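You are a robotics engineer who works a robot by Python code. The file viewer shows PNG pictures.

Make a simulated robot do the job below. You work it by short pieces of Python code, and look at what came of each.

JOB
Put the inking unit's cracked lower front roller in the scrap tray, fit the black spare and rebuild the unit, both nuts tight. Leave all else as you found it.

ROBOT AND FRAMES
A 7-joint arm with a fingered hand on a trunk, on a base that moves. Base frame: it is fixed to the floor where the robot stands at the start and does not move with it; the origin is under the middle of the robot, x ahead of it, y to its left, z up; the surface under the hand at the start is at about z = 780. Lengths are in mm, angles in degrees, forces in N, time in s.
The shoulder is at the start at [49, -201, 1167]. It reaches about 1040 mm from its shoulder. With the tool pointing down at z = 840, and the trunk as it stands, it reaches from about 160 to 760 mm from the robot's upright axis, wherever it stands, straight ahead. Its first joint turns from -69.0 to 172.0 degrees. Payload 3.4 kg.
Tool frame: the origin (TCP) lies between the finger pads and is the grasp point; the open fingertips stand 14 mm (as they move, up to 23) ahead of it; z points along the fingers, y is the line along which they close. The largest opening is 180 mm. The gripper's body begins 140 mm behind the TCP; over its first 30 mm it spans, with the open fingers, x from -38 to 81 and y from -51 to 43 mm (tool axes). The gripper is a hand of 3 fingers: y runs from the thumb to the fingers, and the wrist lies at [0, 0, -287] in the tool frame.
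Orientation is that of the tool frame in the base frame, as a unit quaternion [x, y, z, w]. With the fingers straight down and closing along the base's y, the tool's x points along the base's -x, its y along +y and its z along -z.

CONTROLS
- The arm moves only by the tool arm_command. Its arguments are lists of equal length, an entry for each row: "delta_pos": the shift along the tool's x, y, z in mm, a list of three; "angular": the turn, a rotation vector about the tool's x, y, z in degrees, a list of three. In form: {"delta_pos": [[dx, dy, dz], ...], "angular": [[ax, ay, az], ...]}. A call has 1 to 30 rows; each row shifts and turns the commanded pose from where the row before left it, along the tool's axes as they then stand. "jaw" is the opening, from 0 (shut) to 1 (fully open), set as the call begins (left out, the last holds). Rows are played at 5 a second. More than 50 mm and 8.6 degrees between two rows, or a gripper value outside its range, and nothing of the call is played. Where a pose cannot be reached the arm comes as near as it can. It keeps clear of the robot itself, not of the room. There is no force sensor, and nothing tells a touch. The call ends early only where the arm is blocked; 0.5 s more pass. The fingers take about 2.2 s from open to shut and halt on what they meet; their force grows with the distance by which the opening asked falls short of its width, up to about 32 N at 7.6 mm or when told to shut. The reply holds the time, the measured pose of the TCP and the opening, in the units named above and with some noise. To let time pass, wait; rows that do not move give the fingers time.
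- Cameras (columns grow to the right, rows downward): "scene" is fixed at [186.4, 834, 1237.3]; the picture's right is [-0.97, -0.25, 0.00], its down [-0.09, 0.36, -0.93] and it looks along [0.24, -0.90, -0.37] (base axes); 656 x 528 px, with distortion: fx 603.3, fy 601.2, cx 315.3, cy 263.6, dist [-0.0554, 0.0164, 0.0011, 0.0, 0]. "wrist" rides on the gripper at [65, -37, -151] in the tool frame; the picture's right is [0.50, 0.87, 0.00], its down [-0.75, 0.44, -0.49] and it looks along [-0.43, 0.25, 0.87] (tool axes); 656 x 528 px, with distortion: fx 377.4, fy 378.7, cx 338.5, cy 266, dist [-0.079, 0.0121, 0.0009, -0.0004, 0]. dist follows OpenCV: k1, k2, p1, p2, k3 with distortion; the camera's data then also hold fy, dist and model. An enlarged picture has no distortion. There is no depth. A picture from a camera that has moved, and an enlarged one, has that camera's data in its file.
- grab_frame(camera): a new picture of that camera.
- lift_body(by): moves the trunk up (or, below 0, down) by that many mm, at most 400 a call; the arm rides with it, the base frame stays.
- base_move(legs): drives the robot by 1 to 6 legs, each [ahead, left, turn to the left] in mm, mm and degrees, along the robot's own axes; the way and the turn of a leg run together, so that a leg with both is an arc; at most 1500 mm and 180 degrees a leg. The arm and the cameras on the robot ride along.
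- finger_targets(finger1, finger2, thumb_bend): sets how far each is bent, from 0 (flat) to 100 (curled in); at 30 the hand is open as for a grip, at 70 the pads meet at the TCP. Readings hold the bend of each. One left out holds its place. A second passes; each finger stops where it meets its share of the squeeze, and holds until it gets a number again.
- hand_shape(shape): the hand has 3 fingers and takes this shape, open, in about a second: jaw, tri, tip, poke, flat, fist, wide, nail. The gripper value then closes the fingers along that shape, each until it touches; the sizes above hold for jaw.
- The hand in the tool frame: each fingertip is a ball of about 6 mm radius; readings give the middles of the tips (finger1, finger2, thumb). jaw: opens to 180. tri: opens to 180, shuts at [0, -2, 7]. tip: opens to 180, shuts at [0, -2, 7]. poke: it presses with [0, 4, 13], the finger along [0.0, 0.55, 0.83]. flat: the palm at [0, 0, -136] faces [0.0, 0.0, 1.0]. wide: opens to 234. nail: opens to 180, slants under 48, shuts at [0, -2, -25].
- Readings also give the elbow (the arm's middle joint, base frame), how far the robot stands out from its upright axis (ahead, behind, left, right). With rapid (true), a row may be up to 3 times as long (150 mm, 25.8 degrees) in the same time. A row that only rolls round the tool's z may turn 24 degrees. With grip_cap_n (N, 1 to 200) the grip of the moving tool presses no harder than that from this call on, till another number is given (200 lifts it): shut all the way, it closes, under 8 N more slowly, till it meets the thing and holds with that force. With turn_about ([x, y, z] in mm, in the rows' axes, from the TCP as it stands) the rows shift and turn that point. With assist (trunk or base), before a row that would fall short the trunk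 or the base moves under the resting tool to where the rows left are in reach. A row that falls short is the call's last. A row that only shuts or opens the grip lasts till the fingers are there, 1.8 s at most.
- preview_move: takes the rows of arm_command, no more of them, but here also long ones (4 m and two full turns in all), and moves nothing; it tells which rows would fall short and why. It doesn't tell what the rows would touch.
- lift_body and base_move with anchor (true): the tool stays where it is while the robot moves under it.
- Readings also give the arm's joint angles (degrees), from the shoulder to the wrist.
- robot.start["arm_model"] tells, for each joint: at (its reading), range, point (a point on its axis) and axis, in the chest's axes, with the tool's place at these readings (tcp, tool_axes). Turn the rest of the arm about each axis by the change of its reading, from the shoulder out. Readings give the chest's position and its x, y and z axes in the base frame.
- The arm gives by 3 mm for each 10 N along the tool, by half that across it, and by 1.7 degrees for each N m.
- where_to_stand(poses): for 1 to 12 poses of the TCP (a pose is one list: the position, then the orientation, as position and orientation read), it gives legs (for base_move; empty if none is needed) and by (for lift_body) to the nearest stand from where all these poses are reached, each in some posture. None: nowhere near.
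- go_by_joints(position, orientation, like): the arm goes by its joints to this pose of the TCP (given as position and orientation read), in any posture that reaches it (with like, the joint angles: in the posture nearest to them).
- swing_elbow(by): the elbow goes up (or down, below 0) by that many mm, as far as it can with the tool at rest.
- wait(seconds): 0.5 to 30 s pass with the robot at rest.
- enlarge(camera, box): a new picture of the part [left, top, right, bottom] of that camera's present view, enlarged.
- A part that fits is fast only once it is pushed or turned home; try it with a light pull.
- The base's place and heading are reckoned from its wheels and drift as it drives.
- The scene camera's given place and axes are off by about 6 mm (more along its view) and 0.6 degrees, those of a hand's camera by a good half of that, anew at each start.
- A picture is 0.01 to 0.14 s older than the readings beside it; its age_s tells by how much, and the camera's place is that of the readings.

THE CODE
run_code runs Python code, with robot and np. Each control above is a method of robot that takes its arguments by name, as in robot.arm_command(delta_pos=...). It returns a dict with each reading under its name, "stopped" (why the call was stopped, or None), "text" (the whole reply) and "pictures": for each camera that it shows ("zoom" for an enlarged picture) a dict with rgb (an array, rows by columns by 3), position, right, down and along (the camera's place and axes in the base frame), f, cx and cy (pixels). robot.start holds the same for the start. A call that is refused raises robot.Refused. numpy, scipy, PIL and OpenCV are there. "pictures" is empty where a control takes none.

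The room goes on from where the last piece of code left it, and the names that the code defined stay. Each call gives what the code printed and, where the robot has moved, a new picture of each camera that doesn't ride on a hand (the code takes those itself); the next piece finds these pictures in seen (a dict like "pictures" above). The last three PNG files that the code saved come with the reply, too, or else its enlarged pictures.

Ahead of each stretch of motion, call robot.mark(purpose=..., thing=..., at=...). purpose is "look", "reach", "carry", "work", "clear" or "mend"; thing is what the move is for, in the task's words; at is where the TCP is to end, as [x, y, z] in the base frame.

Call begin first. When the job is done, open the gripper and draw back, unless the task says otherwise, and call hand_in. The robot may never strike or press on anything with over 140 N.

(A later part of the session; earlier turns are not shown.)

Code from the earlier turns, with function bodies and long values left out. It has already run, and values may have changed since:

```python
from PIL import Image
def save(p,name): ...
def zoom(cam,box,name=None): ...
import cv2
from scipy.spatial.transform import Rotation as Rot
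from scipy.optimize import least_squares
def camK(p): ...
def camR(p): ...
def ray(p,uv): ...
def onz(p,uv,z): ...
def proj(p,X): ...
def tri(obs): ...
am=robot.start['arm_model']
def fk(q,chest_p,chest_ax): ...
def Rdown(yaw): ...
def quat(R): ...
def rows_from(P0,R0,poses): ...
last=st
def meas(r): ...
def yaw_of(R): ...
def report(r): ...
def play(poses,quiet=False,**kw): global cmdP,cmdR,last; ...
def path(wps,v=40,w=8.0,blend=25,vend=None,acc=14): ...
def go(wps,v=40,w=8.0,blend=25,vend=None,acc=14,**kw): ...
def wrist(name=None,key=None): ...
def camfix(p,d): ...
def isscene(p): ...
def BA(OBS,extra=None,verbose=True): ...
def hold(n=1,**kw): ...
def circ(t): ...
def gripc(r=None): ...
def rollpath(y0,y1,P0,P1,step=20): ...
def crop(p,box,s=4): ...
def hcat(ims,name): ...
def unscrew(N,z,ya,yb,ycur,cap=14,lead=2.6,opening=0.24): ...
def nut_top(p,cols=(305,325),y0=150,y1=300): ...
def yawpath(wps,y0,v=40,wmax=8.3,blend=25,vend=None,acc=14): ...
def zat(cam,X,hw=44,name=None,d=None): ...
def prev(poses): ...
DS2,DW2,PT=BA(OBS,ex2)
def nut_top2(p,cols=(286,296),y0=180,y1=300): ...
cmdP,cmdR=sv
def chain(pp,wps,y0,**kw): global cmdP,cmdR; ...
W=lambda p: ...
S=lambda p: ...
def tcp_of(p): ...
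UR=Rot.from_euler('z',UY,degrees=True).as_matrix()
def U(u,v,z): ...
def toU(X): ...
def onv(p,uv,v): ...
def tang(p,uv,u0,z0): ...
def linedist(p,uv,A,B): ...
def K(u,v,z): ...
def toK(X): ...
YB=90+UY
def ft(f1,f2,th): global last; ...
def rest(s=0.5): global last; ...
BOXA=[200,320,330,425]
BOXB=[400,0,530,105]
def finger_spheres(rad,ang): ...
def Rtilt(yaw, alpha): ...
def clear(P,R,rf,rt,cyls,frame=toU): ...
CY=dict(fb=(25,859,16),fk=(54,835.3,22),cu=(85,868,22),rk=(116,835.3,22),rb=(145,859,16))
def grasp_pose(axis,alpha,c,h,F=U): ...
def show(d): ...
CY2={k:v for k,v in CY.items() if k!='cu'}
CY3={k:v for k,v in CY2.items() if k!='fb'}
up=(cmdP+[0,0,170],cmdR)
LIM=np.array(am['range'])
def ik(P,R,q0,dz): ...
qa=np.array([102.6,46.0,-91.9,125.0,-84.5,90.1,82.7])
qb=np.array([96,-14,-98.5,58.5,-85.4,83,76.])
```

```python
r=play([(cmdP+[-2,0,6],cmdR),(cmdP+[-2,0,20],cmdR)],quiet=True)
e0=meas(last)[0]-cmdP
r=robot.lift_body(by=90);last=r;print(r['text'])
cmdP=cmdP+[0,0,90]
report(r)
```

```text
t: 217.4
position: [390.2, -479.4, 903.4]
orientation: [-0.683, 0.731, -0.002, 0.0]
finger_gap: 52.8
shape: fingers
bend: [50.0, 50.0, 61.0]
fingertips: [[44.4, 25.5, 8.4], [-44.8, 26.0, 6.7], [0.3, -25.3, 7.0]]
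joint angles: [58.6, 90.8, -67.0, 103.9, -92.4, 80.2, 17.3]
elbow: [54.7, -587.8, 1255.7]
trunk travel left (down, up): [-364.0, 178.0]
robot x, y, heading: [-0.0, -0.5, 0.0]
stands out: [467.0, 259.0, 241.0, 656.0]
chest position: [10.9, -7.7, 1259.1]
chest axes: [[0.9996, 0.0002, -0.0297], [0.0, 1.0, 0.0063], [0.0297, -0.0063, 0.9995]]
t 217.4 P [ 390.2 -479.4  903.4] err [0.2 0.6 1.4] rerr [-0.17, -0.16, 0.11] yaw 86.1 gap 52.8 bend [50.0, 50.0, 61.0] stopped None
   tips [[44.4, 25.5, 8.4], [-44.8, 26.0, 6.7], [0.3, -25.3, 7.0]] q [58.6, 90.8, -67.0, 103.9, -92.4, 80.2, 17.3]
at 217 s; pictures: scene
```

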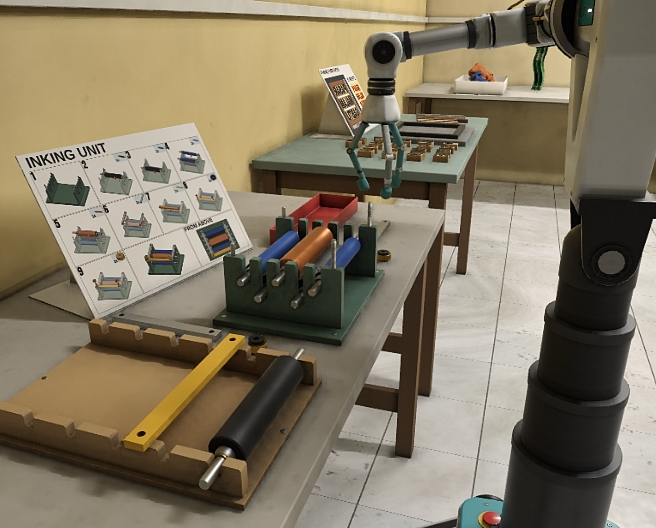

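```python
Pc,Rc=grasp_pose((85,868),2,-12.5,5)
robot.mark(purpose='reach',thing='copper roller',at=Pc.tolist())
pp=path([(np.array([405,-400,985.]),Rdown(YB)),(Pc+[0,-40,110],Rc),(Pc+[0,0,75],Rc),(Pc+[0,0,22],Rc)],v=45,vend=8,blend=20,acc=20)+[(Pc+[0,0,22],Rc)]
prev(pp)
r=play(pp,jaw=0.405)
w=wrist('b.png'); p=zoom('scene',[250,190,390,302],'a.png'); print(toU(tcp_of(w)[0]),toU(cmdP))
for nm,ax,al,F in (('fb',(25,859),28,U),('fk',(54,835.3),37,U),('slot4',(180,817),2,K),('slot4',(180,817),10,K),('slot6',(300,817),25,K),('slot1',(0,817),15,K)):
    P,R=grasp_pose(ax,al,-10,0,F);print(nm,P);prev([(U(85,0,980),Rdown(YB)),(P+[0,0,70],R),(P,R)])
```

```text
every row is in reach
t 220.5 P [ 441.5 -109.4  900.9] err [ 1.   0.3 -0.7] rerr [0.07, 0.05, -0.16] yaw 85.9 gap 73.2 bend [54.0, 54.0, 54.0] stopped None
   tips [[37.2, 21.2, 7.3], [-36.8, 21.9, 6.6], [-0.1, -42.8, 6.4]] q [69.5, 42.9, -72.9, 111.4, -106.4, 96.7, 69.0]
[ 75.1   1.  901.9] [ 72.1  -0.  901.6]
fb [ 381.5 -105.6  860.5]
every row is in reach
fk [ 410.3 -107.6  834.9]
every row is in reach
slot4 [568.1 262.3 823.6]
every row is in reach
slot4 [567.3 262.3 822.2]
every row is in reach
slot6 [686.1 253.9 819.1]
every row is in reach
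slot1 [387.4 275.1 821.2]
every row is in reach
at 220 s; pictures: scene, b.png, a.png
```

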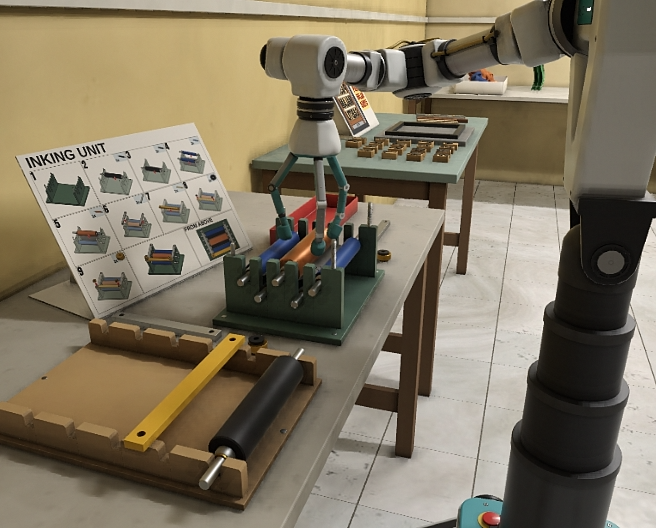

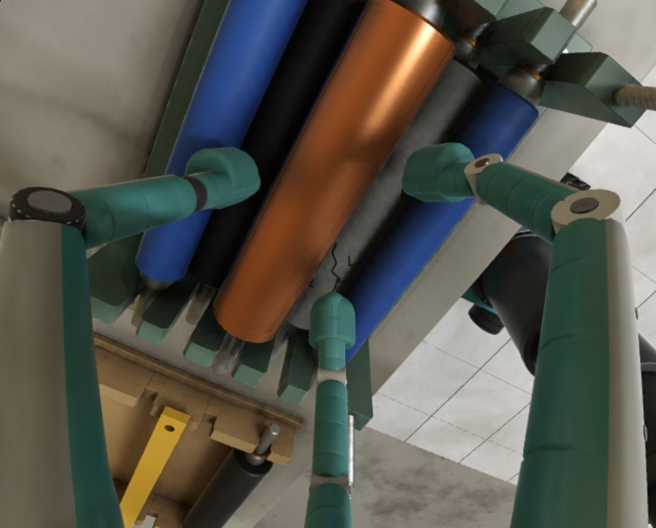

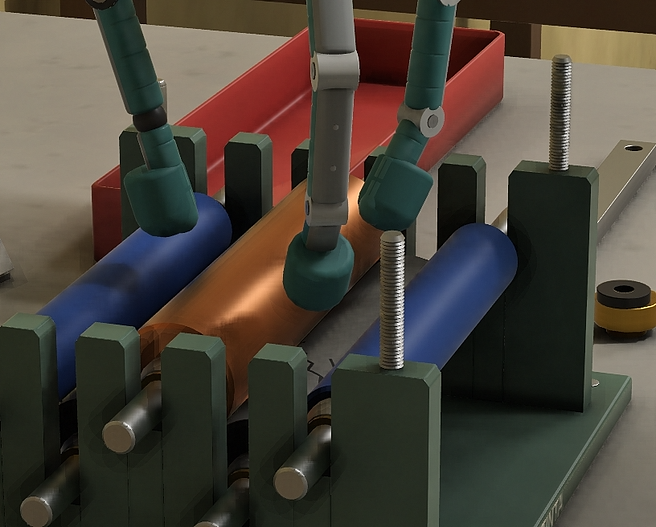

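```python
TC=np.array([65,-36.8,-151.2])
def overlay(p,cyls,F=U,name='a.png',pts=(),s=2,vr=88,fix=None):
    q=(fix or (S if isscene(p) else W))(p)
    im=np.ascontiguousarray(cv2.resize(np.asarray(p['rgb']).astype(np.uint8),None,fx=s,fy=s,interpolation=cv2.INTER_CUBIC))
    Rm=np.array([F(1,0,0)-F(0,0,0),F(0,1,0)-F(0,0,0),[0,0,1]]);o=Rm@(q['position']-F(0,0,0))
    def pl(X,col):
        uv=(proj(q,X)+.5)*s-.5;cv2.polylines(im,[np.round(uv*16).astype(np.int32)],False,col,1,cv2.LINE_AA,4)
    for (u,z,rr) in cyls:
        d=np.array([o[0]-u,o[2]-z]);L=np.linalg.norm(d);a0=np.arctan2(d[1],d[0]);da=np.arccos(rr/L)
        for a in (a0+da,a0-da): pl([F(u+rr*np.cos(a),v,z+rr*np.sin(a)) for v in np.linspace(-vr,vr,12)],(0,255,0))
        for v in (-vr,vr): pl([F(u+rr*np.cos(a),v,z+rr*np.sin(a)) for a in np.linspace(a0-da,a0+da,14)],(0,255,0))
    for X in pts:
        uv=(proj(q,X)[0]+.5)*s-.5;cv2.drawMarker(im,tuple(int(round(x)) for x in uv),(255,0,255),cv2.MARKER_CROSS,12,1)
    Image.fromarray(im).save(name)
print([round(tang(W(w),uv,85,868),1) for uv in [(368,5),(300,140),(262,215),(216,308),(455,52),(400,140),(345,228),(275,338)]])
overlay(w,[CY['cu'],CY['fb'],CY['rb']],pts=[PT['stud2']]); print(toU(tcp_of(w)[0]))
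```

```text
[21.6, 20.4, 20.1, 19.8, -20.5, -20.9, -21.2, -20.9]
[ 74.2   1.  902.4]
at 220 s; pictures: a.png
```

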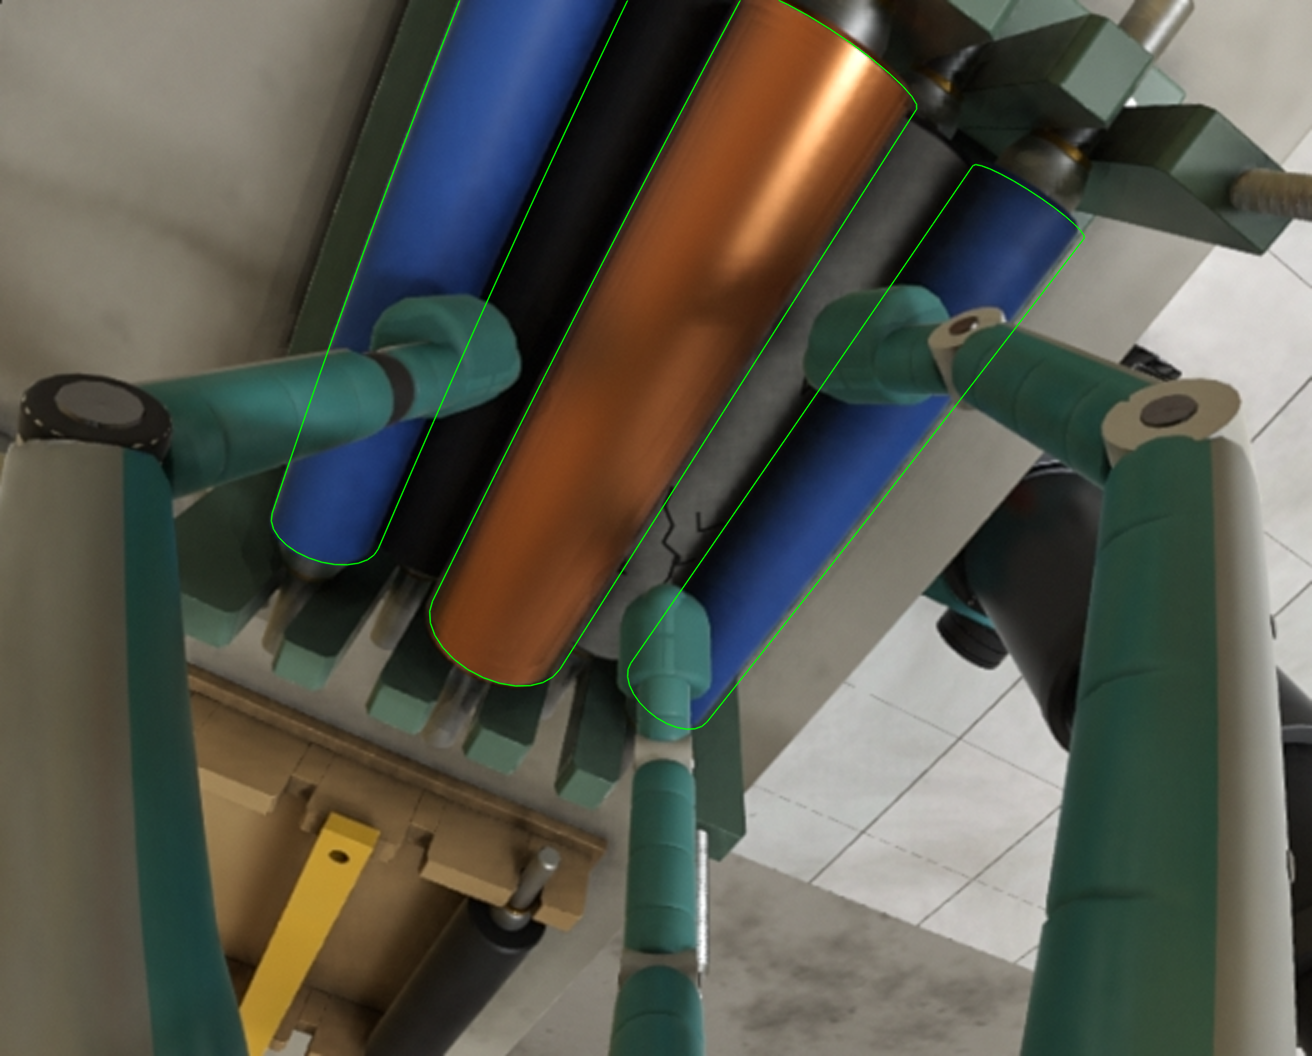

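```python
CY['cu']=(85,868,21);CY['fb']=(25,859,15);CY['rb']=(145,859,15)
g=Pc+UR@np.array([-0.8,0,-2.2])
r=play([(g+[0,0,d],Rc) for d in (16,9,4,1,0,0)],grip_cap_n=200)
w=wrist();print(toU(tcp_of(w)[0])); cu0=w
r=ft(62,62,63); r=rest(1.0)
cu1=wrist('b.png'); CU_cmd=cmdP.copy(); print(toU(tcp_of(cu1)[0])); p=zoom('scene',[250,190,390,302],'a.png')
```

```text
t 221.7 P [ 438.7 -109.7  879.9] err [-1.  -0.1  2.5] rerr [0.07, 0.05, -0.08] yaw 86.0 gap 73.2 bend [54.0, 54.0, 54.0] stopped None
   tips [[37.2, 21.2, 7.3], [-36.8, 21.9, 6.6], [-0.1, -42.8, 6.4]] q [67.7, 42.8, -73.9, 111.2, -108.4, 94.9, 69.0]
[ 69.9   2.3 880.8]
t 223.0 P [ 440.  -108.   882.2] err [0.3 1.6 4.8] rerr [0.15, -0.19, -0.16] yaw 85.9 gap 38.4 bend [63.0, 62.0, 59.0] stopped None
   tips [[18.6, 12.0, 7.4], [-19.7, 12.3, 7.5], [-0.2, -36.5, 11.1]] q [67.8, 42.9, -73.8, 111.4, -108.5, 94.9, 69.0]
t 224.0 P [ 439.8 -108.   882.2] err [0.1 1.6 4.8] rerr [0.23, -0.12, -0.16] yaw 85.9 gap 38.1 bend [63.0, 62.0, 59.0] stopped None
   tips [[19.1, 11.8, 6.0], [-19.9, 11.8, 7.1], [-0.8, -37.3, 10.3]] q [67.8, 42.9, -73.8, 111.3, -108.4, 94.9, 69.0]
[ 72.2   2.9 882.1]
at 224 s; pictures: scene, b.png, a.png
```

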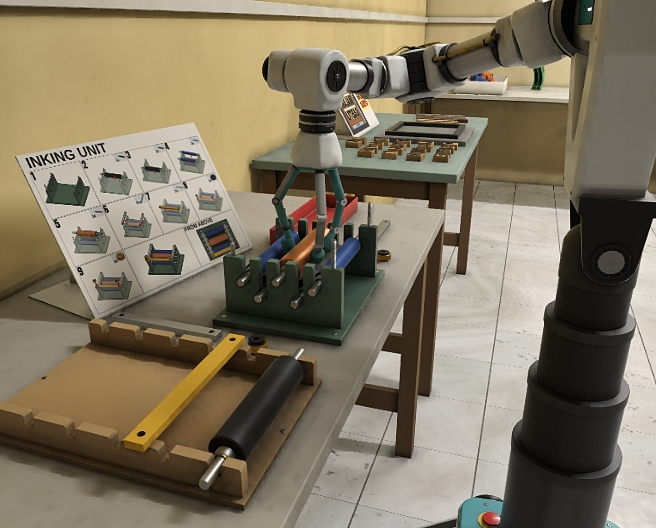

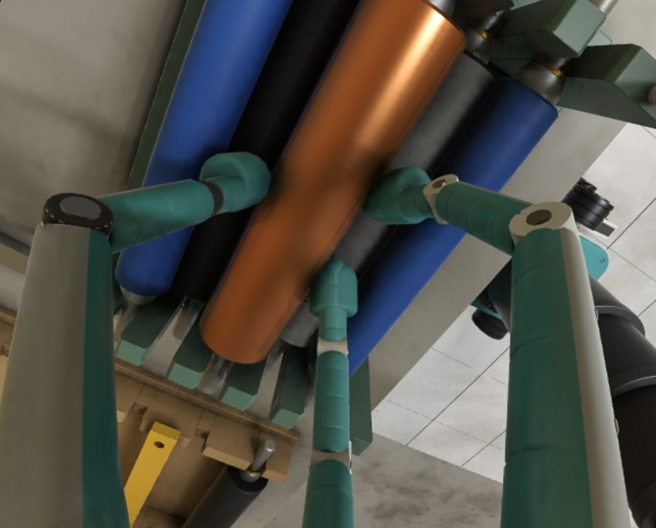

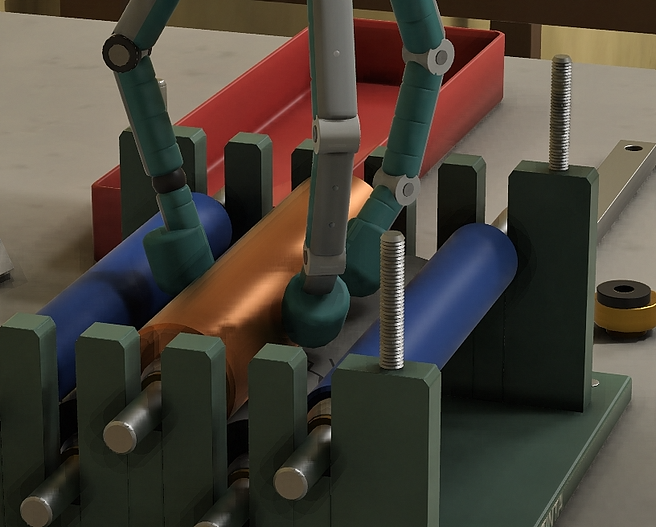

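```python
robot.mark(purpose='carry',thing='copper roller',at=K(168,0,830).tolist())
r=play([(cmdP+[0,0,d],cmdR) for d in (3,7,12)])
cu2=wrist('b.png'); p=zoom('scene',[250,190,390,302],'a.png'); print(toU(tcp_of(cu2)[0]))
```

```text
t 225.2 P [ 440.7 -108.7  896. ] err [1.  0.9 6.6] rerr [0.07, -0.11, -0.0] yaw 86.0 gap 17.9 bend [68.0, 67.0, 62.0] stopped None
   tips [[13.3, 1.7, 3.3], [-12.5, 5.3, 3.4], [0.0, -27.9, 9.0]] q [68.9, 42.9, -73.1, 111.6, -107.2, 96.2, 69.1]
[ 71.2   0.8 896.2]
at 225 s; pictures: scene, b.png, a.png
```

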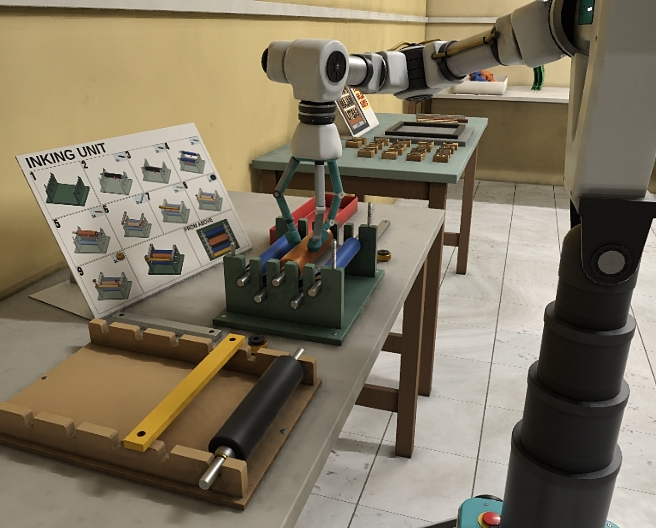

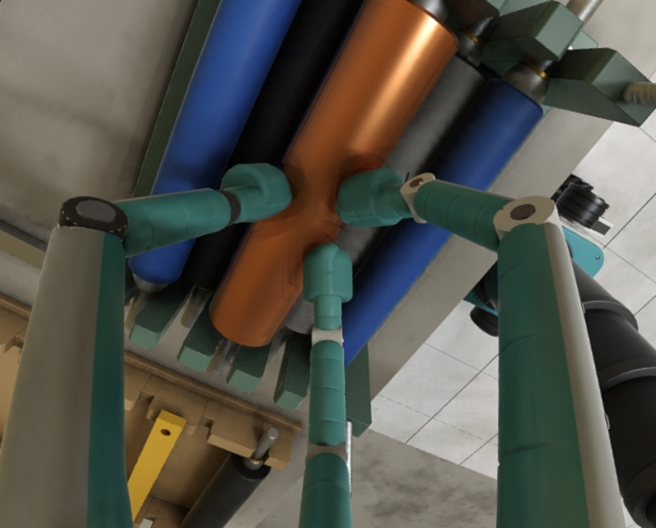

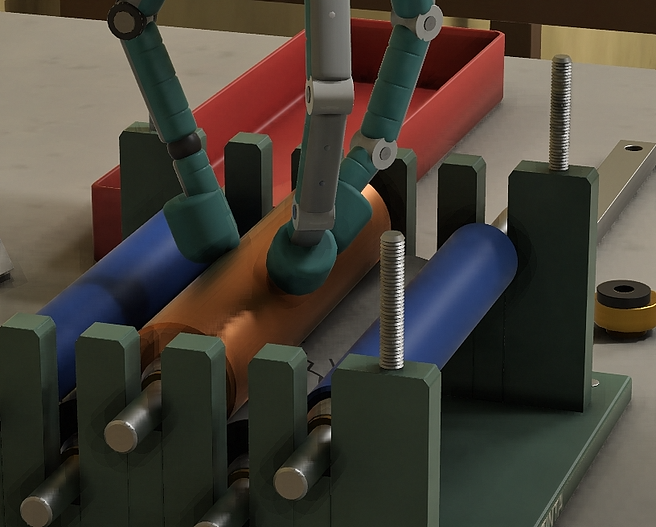

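```python
robot.mark(purpose='mend',thing='copper roller',at=U(73,0,875.5).tolist())
g=U(73.6,-1,873)
r=play([(cmdP,Rc)]*3+[(g+[0,0,d],Rc) for d in (13,8,4,1,0,0)],jaw=0.395,grip_cap_n=17)
cu0=wrist('b.png');print(toU(tcp_of(cu0)[0]));p=zoom('scene',[260,210,370,298],'a.png')
```

```text
t 228.2 P [ 443.2 -110.1  875.4] err [1.2 0.7 2.4] rerr [0.16, 0.13, -0.08] yaw 86.0 gap 71.8 bend [54.0, 54.0, 54.0] stopped None
   tips [[36.8, 20.6, 6.5], [-35.4, 21.0, 7.0], [1.0, -42.1, 6.8]] q [67.3, 43.0, -74.0, 110.6, -108.8, 94.5, 68.2]
[ 76.   -1.7 876.6]
at 228 s; pictures: scene, b.png, a.png
```

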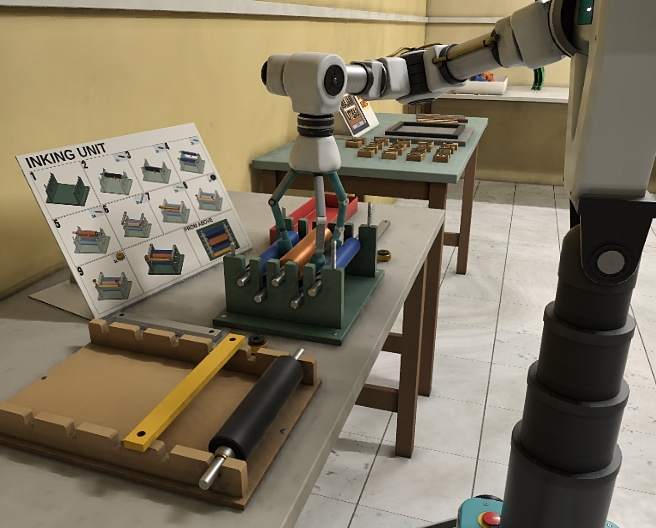

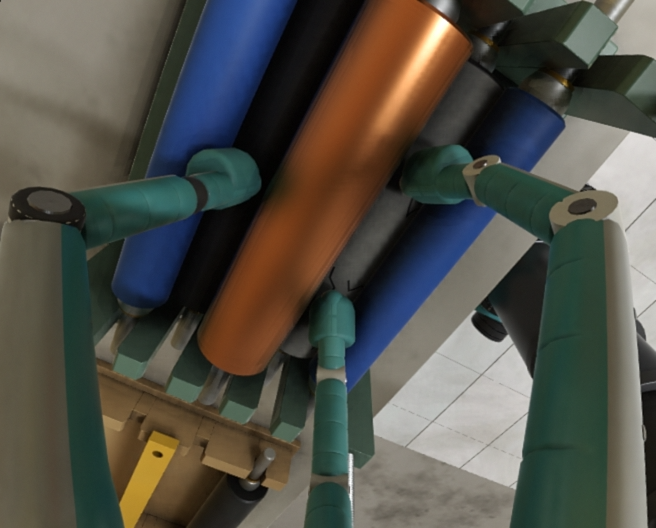

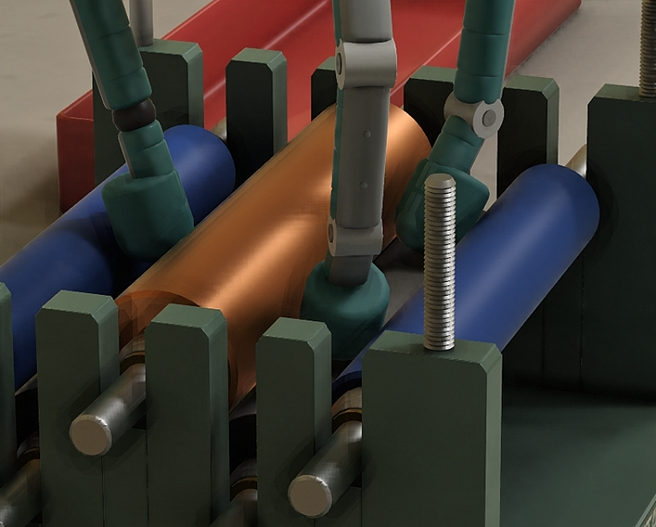

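```python
g=cmdP+UR@np.array([-1.2,0,-2.2])
r=play([(g,Rc)]*2)
r=ft(60,60,62); r=rest(1.0)
cu1=wrist(); CU_cmd=cmdP.copy(); print(toU(tcp_of(cu1)[0]))
robot.mark(purpose='carry',thing='copper roller',at=K(168,0,824).tolist())
r=play([(cmdP+[0,0,d],cmdR) for d in (3,7,12)])
cu2=wrist('b.png'); p=zoom('scene',[250,190,390,302],'a.png'); print(toU(tcp_of(cu2)[0]))
```

```text
t 228.8 P [ 440.9 -109.5  873.5] err [0.1 1.2 2.7] rerr [0.16, 0.13, -0.16] yaw 85.9 gap 71.8 bend [54.0, 54.0, 54.0] stopped None
   tips [[36.8, 20.6, 6.5], [-35.4, 21.0, 7.0], [1.0, -42.1, 6.8]] q [67.1, 43.0, -74.1, 110.7, -109.1, 94.3, 68.4]
t 229.9 P [ 441.  -109.3  873.8] err [0.2 1.4 3. ] rerr [0.15, 0.13, 0.0] yaw 86.0 gap 41.7 bend [60.0, 61.0, 58.0] stopped None
   tips [[24.5, 13.8, 8.2], [-24.3, 14.0, 7.5], [0.0, -37.9, 8.9]] q [67.1, 43.0, -74.1, 110.8, -109.1, 94.3, 68.4]
t 230.9 P [ 440.8 -109.3  873.6] err [0.  1.4 2.8] rerr [0.07, 0.05, -0.08] yaw 86.0 gap 41.9 bend [61.0, 61.0, 58.0] stopped None
   tips [[24.5, 13.8, 8.2], [-23.5, 13.7, 6.8], [0.0, -37.9, 8.9]] q [67.1, 43.0, -74.1, 110.7, -109.1, 94.4, 68.4]
[ 72.7   0.4 873.9]
t 232.1 P [ 440.7 -109.7  882.3] err [-0.1  1.  -0.5] rerr [0.16, 0.13, -0.08] yaw 86.0 gap 41.8 bend [61.0, 61.0, 58.0] stopped None
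   tips [[22.9, 13.0, 8.5], [-23.5, 13.7, 6.8], [0.0, -37.9, 8.9]] q [67.8, 43.1, -73.5, 111.2, -108.0, 95.2, 68.6]
[ 72.2   0.3 882.5]
at 232 s; pictures: scene, b.png, a.png
```

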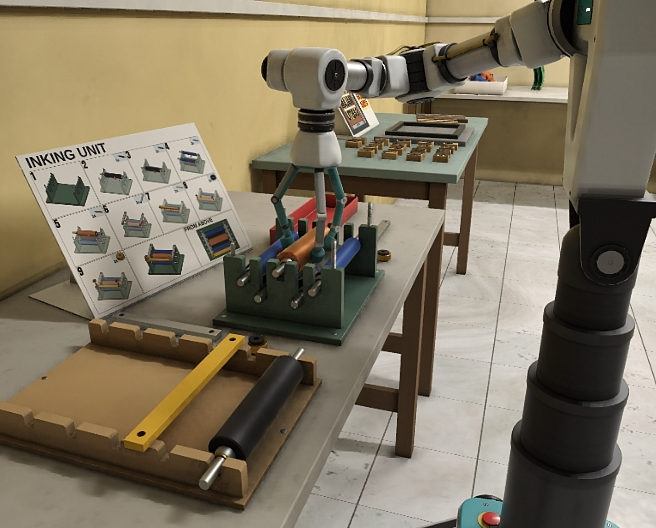

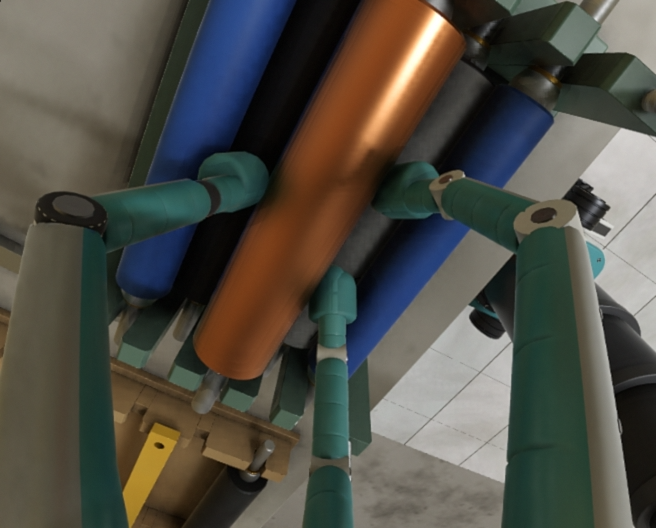

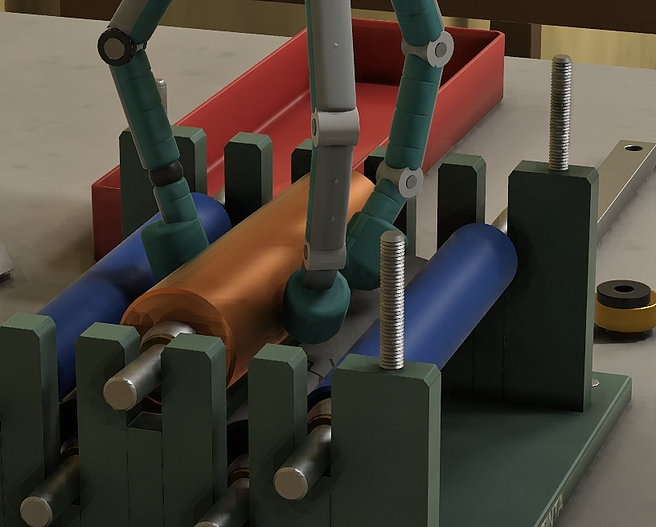

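```python
r=play([(CU_cmd+[0,0,d],cmdR) for d in (17,23,29)])
cu3=wrist('b.png'); p=zoom('scene',[250,190,390,302],'a.png'); print(toU(tcp_of(cu3)[0]))
hcat([crop(p,(160,0,520,430),1) for p in (cu1,cu2,cu3)],'c.png')
```

```text
t 233.3 P [ 440.6 -110.4  901.7] err [-0.2  0.3  1.9] rerr [0.15, -0.03, -0.08] yaw 86.0 gap 31.2 bend [60.0, 60.0, 63.0] stopped None
   tips [[25.4, 14.7, 7.3], [-26.6, 15.5, 7.7], [0.1, -24.2, 8.0]] q [69.2, 43.0, -72.5, 111.8, -106.5, 96.9, 69.1]
[ 72.6   0.2 902.2]
at 233 s; pictures: scene, b.png, a.png, c.png
```

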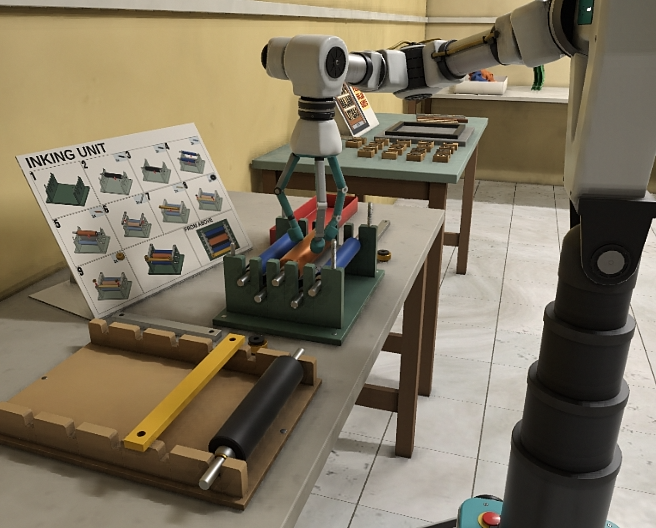

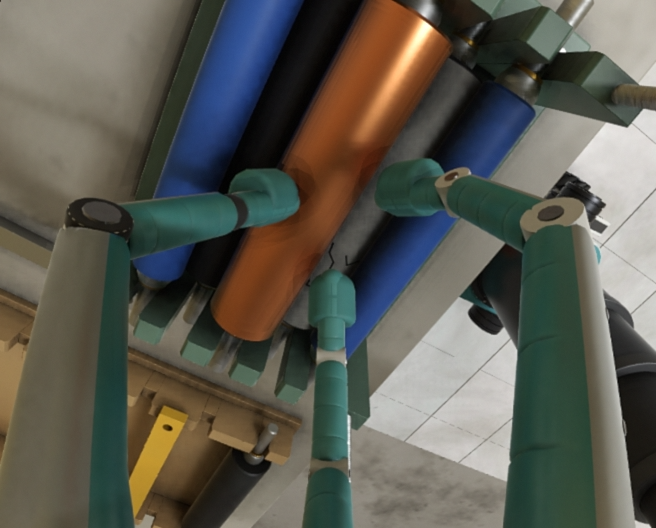

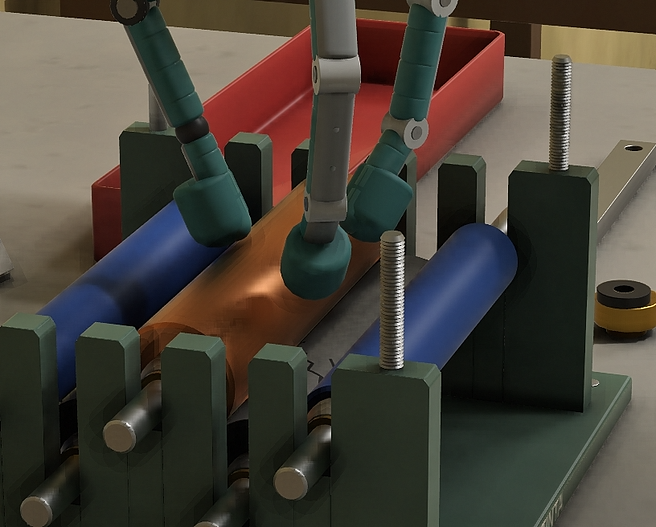

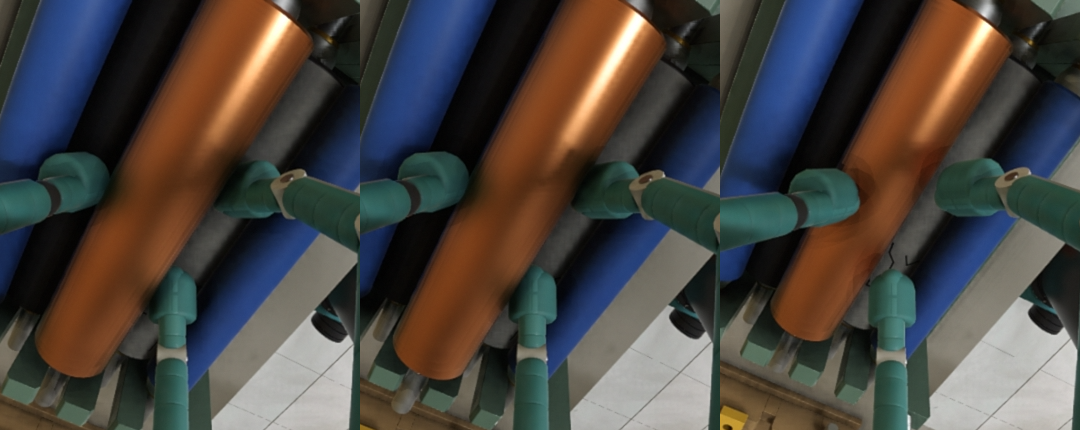

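```python
robot.mark(purpose='mend',thing='copper roller',at=U(80,0,869).tolist())
r=ft(49,49,56)
g=U(79.6,-1,866.3)
r=play([(g+[0,0,d],Rc) for d in (30,22,15,10,6,3,1,0,0)],grip_cap_n=26)
cu0=wrist('b.png');print(toU(tcp_of(cu0)[0]));p=zoom('scene',[260,210,370,298],'a.png')
```

```text
t 234.3 P [ 440.6 -110.6  901.7] err [-0.2  0.1  1.9] rerr [0.15, -0.03, -0.08] yaw 86.0 gap 63.9 bend [49.0, 49.0, 57.0] stopped None
   tips [[45.8, 26.8, 6.6], [-46.8, 27.3, 7.2], [0.2, -37.9, 7.7]] q [69.2, 43.0, -72.6, 111.7, -106.5, 96.9, 69.1]
t 236.5 P [ 447.  -111.6  871.8] err [-0.9 -0.4  5.5] rerr [-0.08, 0.22, -0.17] yaw 85.9 gap 64.6 bend [49.0, 49.0, 57.0] stopped None
   tips [[45.8, 26.8, 6.6], [-46.0, 26.2, 7.0], [0.2, -37.9, 7.7]] q [67.0, 42.6, -73.8, 109.1, -109.0, 94.4, 67.1]
[ 79.4   0.5 872.4]
at 237 s; pictures: scene, b.png, a.png
```

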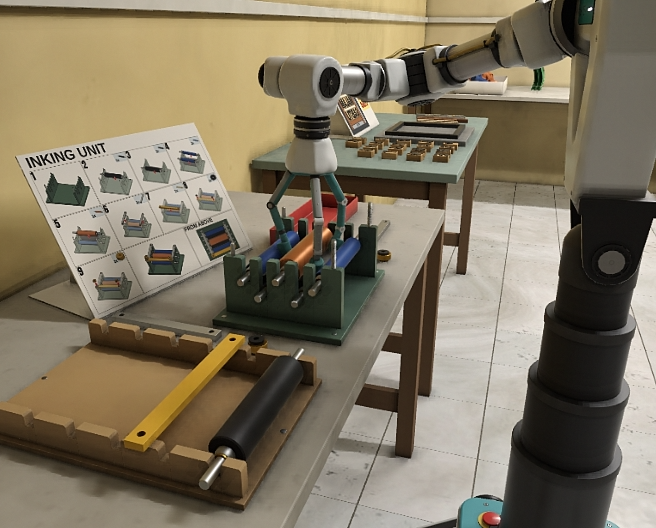

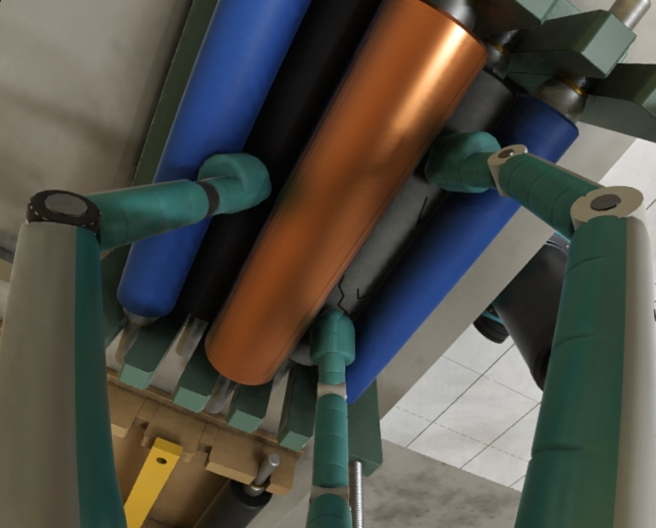

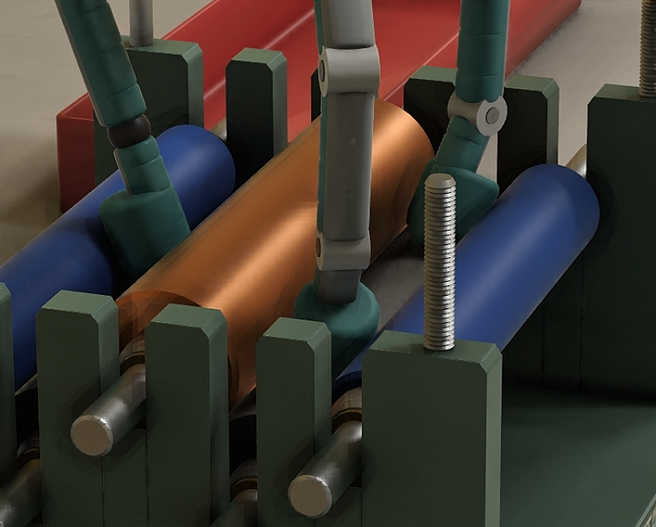

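```python
r=ft(58,58,66); r=rest(1.0)
cu1=wrist('b.png'); CU_cmd=cmdP.copy(); print(toU(tcp_of(cu1)[0]));p=zoom('scene',[250,190,390,302],'a.png')
```

```text
t 237.5 P [ 449.3 -110.9  872.4] err [1.4 0.3 6.1] rerr [0.24, 0.05, -0.16] yaw 85.9 gap 48.7 bend [53.0, 52.0, 63.0] stopped None
   tips [[37.8, 22.9, 7.2], [-39.4, 23.5, 7.4], [0.2, -28.4, 9.8]] q [67.0, 42.7, -73.7, 109.0, -109.1, 94.1, 67.0]
t 238.5 P [ 449.4 -110.9  872.4] err [1.5 0.3 6.1] rerr [0.32, 0.12, -0.16] yaw 85.9 gap 50.2 bend [52.0, 51.0, 63.0] stopped None
   tips [[40.8, 24.1, 8.4], [-42.8, 24.2, 7.9], [0.2, -28.4, 9.8]] q [67.0, 42.7, -73.7, 109.0, -109.0, 94.1, 67.0]
[ 81.7  -0.7 873.1]
at 239 s; pictures: scene, b.png, a.png
```

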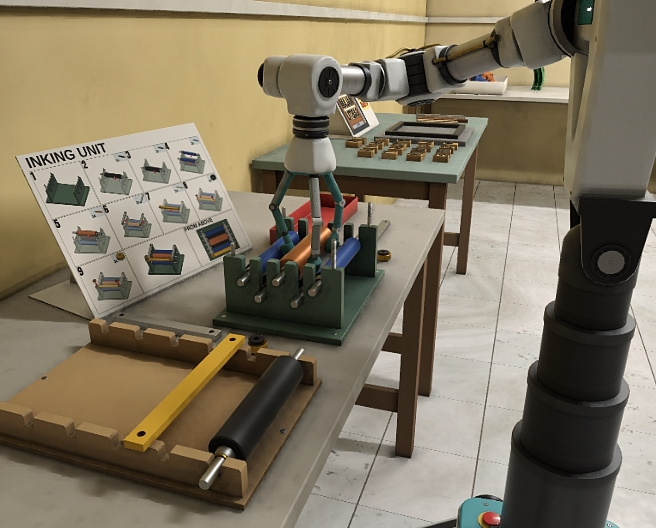

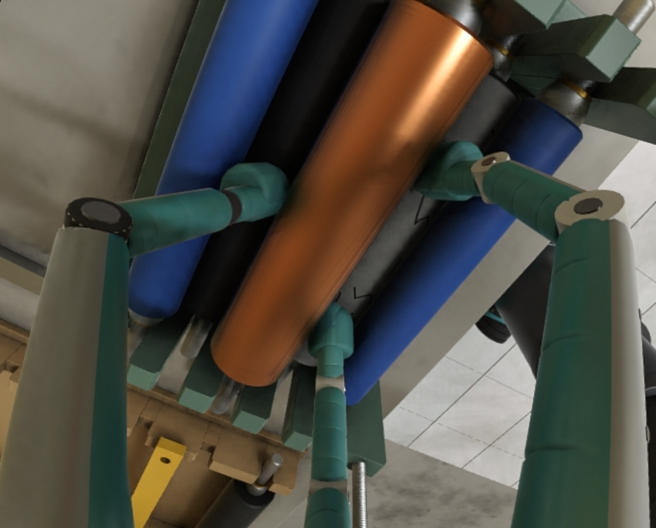

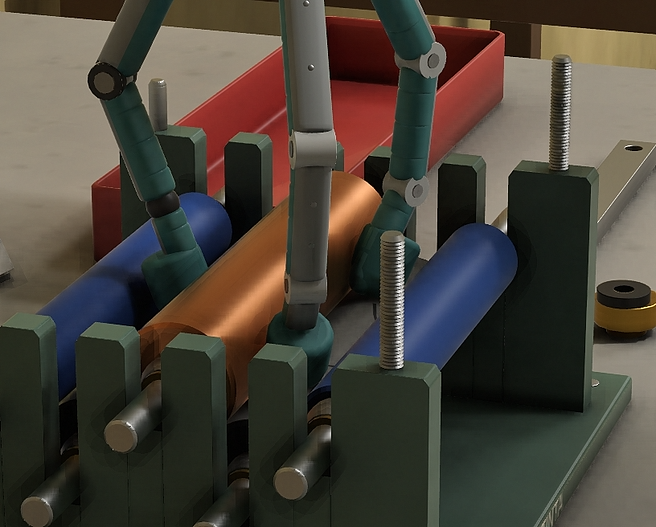

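```python
robot.mark(purpose='carry',thing='copper roller',at=K(176,0,822).tolist())
b=CU_cmd+UR@np.array([0.8,0,0])
r=play([(b+[0,0,d],cmdR) for d in (3,6,9,12,15,18)])
cu2=wrist('b.png'); p=zoom('scene',[250,190,390,302],'a.png'); print(toU(tcp_of(cu2)[0]))
```

```text
t 240.1 P [ 449.9 -110.9  885. ] err [1.2 0.4 0.7] rerr [0.15, -0.03, -0.16] yaw 85.9 gap 43.1 bend [56.0, 53.0, 63.0] stopped None
   tips [[30.3, 22.0, 8.3], [-36.9, 21.7, 8.7], [-0.1, -27.1, 10.0]] q [68.0, 42.7, -73.1, 109.8, -108.1, 95.5, 67.5]
[ 81.5  -0.3 886.8]
at 240 s; pictures: scene, b.png, a.png
```

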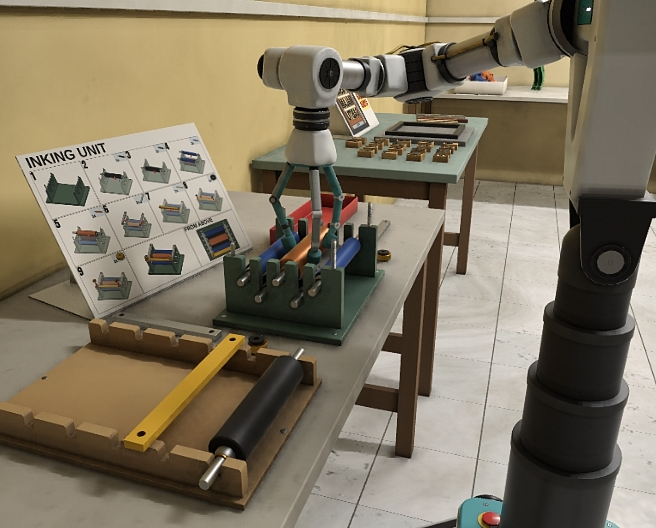

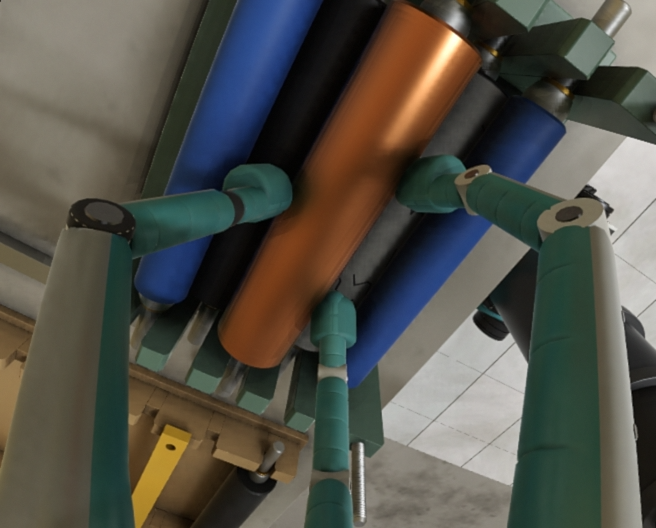

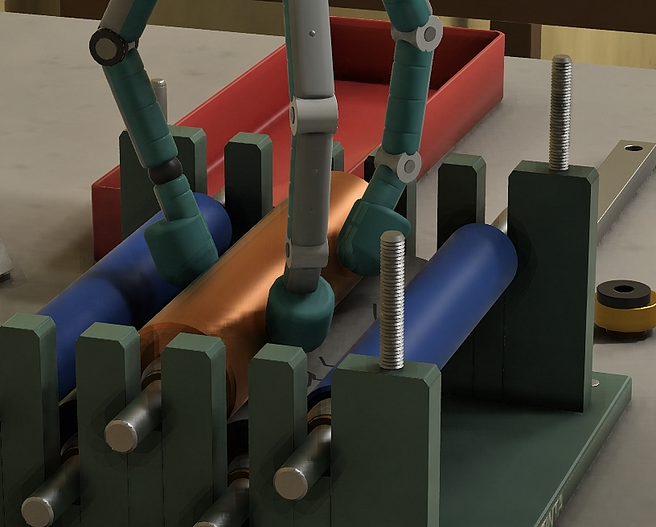

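```python
robot.mark(purpose='mend',thing='copper roller',at=U(82,0,873.5).tolist())
r=ft(47,47,59)
g=U(82.5,-1,870.7)
r=play([(g+[0,0,d],Rc) for d in (9,5,2,0,0)],grip_cap_n=200)
cu0=wrist();print(toU(tcp_of(cu0)[0]))
r=hold(1,jaw=0.0)
for k in range(3): r=rest(0.7)
cu1=wrist('b.png'); CU_cmd=cmdP.copy(); print(toU(tcp_of(cu1)[0]));p=zoom('scene',[250,190,390,302],'a.png')
```

```text
t 241.2 P [ 449.4 -110.5  885.5] err [0.7 0.8 1.2] rerr [0.15, 0.13, 0.0] yaw 86.0 gap 63.8 bend [47.0, 47.0, 59.0] stopped None
   tips [[49.7, 28.3, 7.7], [-50.1, 29.2, 8.8], [-0.1, -31.6, 7.1]] q [68.0, 42.6, -73.0, 109.7, -108.0, 95.5, 67.5]
t 242.5 P [ 451.6 -110.3  872.8] err [0.8 1.1 2.1] rerr [-0.01, 0.14, -0.0] yaw 86.0 gap 63.9 bend [47.0, 47.0, 59.0] stopped None
   tips [[49.7, 28.3, 7.7], [-50.1, 29.2, 8.8], [-0.1, -31.6, 7.1]] q [67.1, 42.5, -73.6, 108.9, -109.1, 94.4, 66.9]
[ 82.8  -0.4 874.7]
t 243.7 P [ 451.4 -110.1  872.7] err [0.6 1.3 2. ] rerr [0.15, 0.13, 0.0] yaw 86.0 gap 65.8 bend [50.0, 51.0, 60.0] stopped None
   tips [[45.6, 26.0, 7.4], [-42.5, 24.8, 8.2], [0.0, -29.3, 7.4]] q [67.1, 42.5, -73.6, 108.9, -109.1, 94.4, 66.9]
t 244.4 P [ 451.3 -110.   872.8] err [0.5 1.4 2.1] rerr [0.15, 0.13, 0.0] yaw 86.0 gap 64.6 bend [50.0, 52.0, 60.0] stopped None
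   tips [[45.3, 26.1, 7.7], [-39.5, 25.9, 7.6], [0.0, -29.3, 7.4]] q [67.1, 42.5, -73.6, 108.9, -109.1, 94.4, 66.8]
t 245.1 P [ 450.8 -110.1  871.5] err [-0.   1.3  0.8] rerr [-0.01, 0.14, -0.08] yaw 85.9 gap 45.7 bend [64.0, 65.0, 60.0] stopped None
   tips [[12.2, 22.6, 2.0], [-9.5, 22.2, 2.3], [-0.3, -26.9, 5.9]] q [67.0, 42.5, -73.6, 108.8, -109.2, 94.3, 66.9]
t 245.8 P [ 450.3 -110.3  872.7] err [-0.5  1.1  2. ] rerr [0.08, 0.21, -0.16] yaw 85.9 gap 44.9 bend [63.0, 65.0, 60.0] stopped None
   tips [[13.9, 21.5, 3.1], [-11.8, 21.7, 2.4], [0.3, -28.3, 6.7]] q [67.0, 42.5, -73.6, 108.9, -109.1, 94.4, 67.0]
[ 83.1   0.8 872.6]
at 246 s; pictures: scene, b.png, a.png
```

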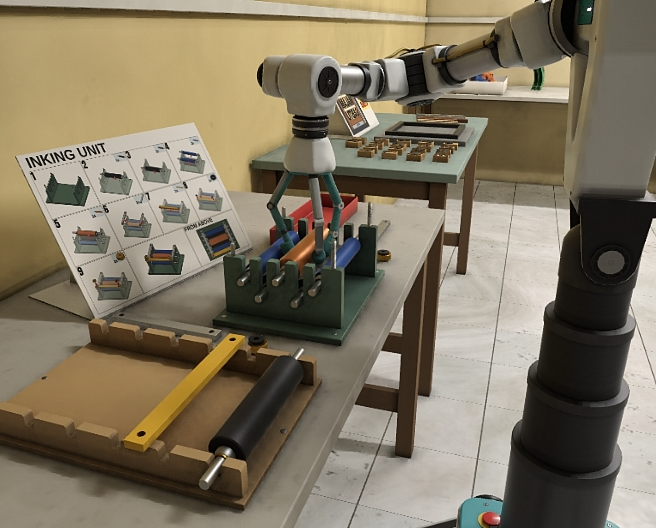

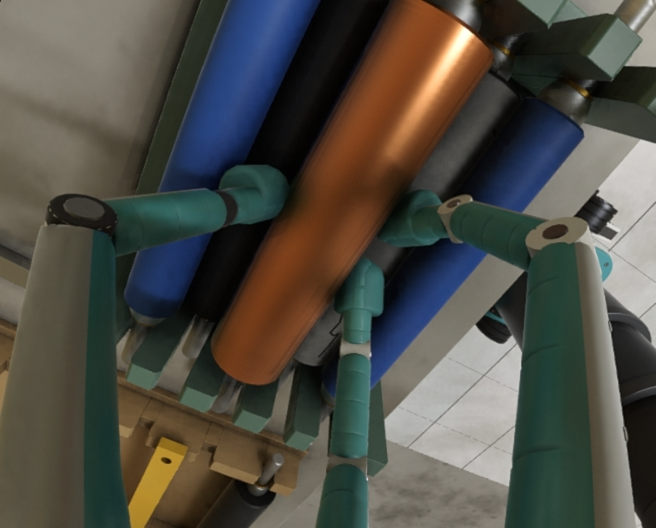

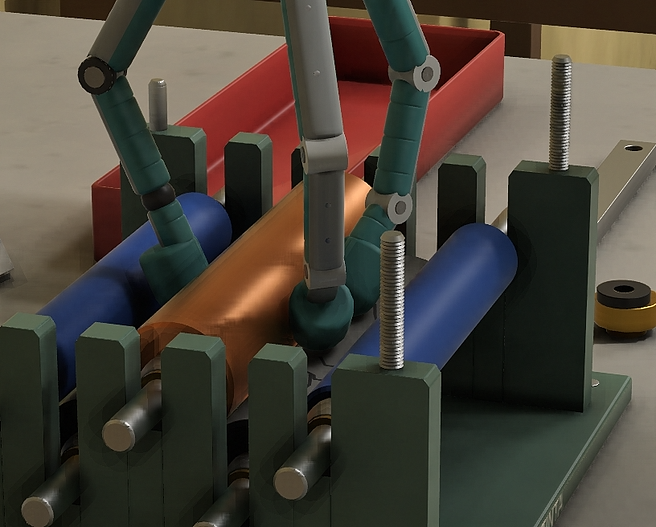

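```python
robot.mark(purpose='carry',thing='copper roller',at=K(178,0,822).tolist())
r=play([(CU_cmd+[0,0,d],cmdR) for d in (2,4,6,8,10,12,14)])
cu2=wrist('b.png'); p=zoom('scene',[250,190,390,302],'a.png'); print(toU(tcp_of(cu2)[0]))
```

```text
t 247.5 P [ 450.4 -109.5  885. ] err [-0.4  1.9  0.3] rerr [0.32, 0.12, 0.0] yaw 86.0 gap 44.7 bend [63.0, 65.0, 60.0] stopped None
   tips [[13.9, 21.5, 3.1], [-10.1, 20.7, 2.9], [0.3, -28.3, 6.7]] q [67.7, 42.8, -72.9, 109.6, -108.1, 95.2, 67.3]
[ 81.6   0.9 885.8]
at 247 s; pictures: scene, b.png, a.png
```

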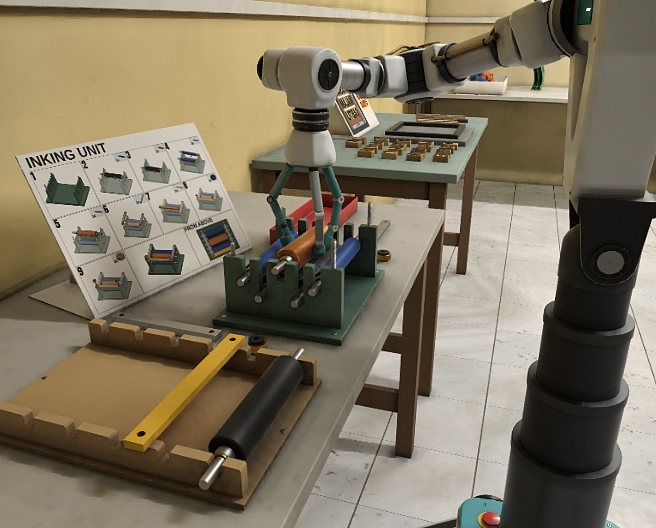

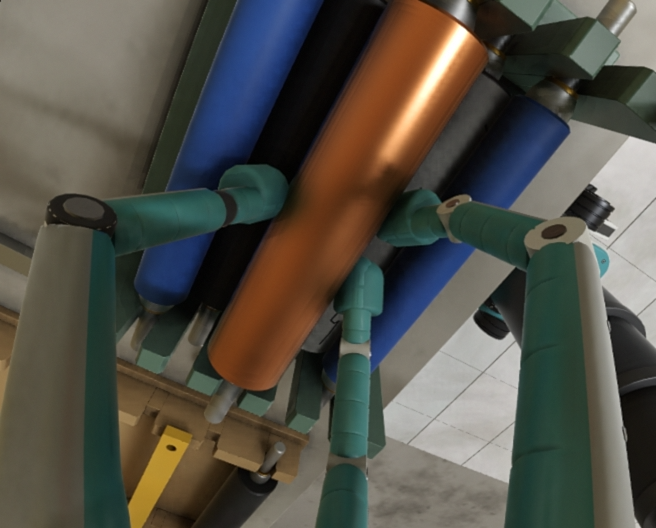

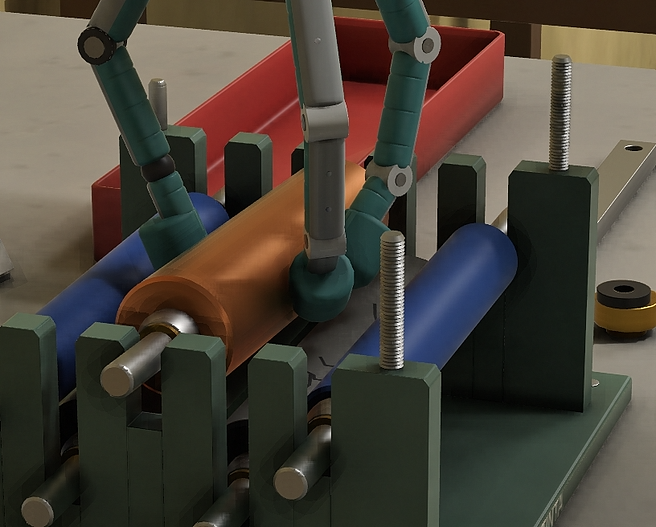

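```python
r=play([(CU_cmd+[0,0,d],cmdR) for d in (17,20,23,26,29)])
cu3=wrist('b.png'); p=zoom('scene',[250,190,390,302],'a.png'); print(toU(tcp_of(cu3)[0]))
hcat([crop(p,(160,0,520,440),1) for p in (cu1,cu2,cu3)],'c.png')
```

```text
t 249.0 P [ 451.5 -110.9  901.2] err [0.7 0.5 1.5] rerr [0.16, 0.13, -0.16] yaw 85.9 gap 41.5 bend [66.0, 67.0, 60.0] stopped None
   tips [[6.8, 21.4, 1.8], [-4.5, 21.1, 0.3], [0.3, -28.3, 6.7]] q [69.2, 42.5, -72.0, 109.9, -106.6, 97.0, 67.8]
[ 83.4  -1.  903.5]
at 249 s; pictures: scene, b.png, a.png, c.png
```

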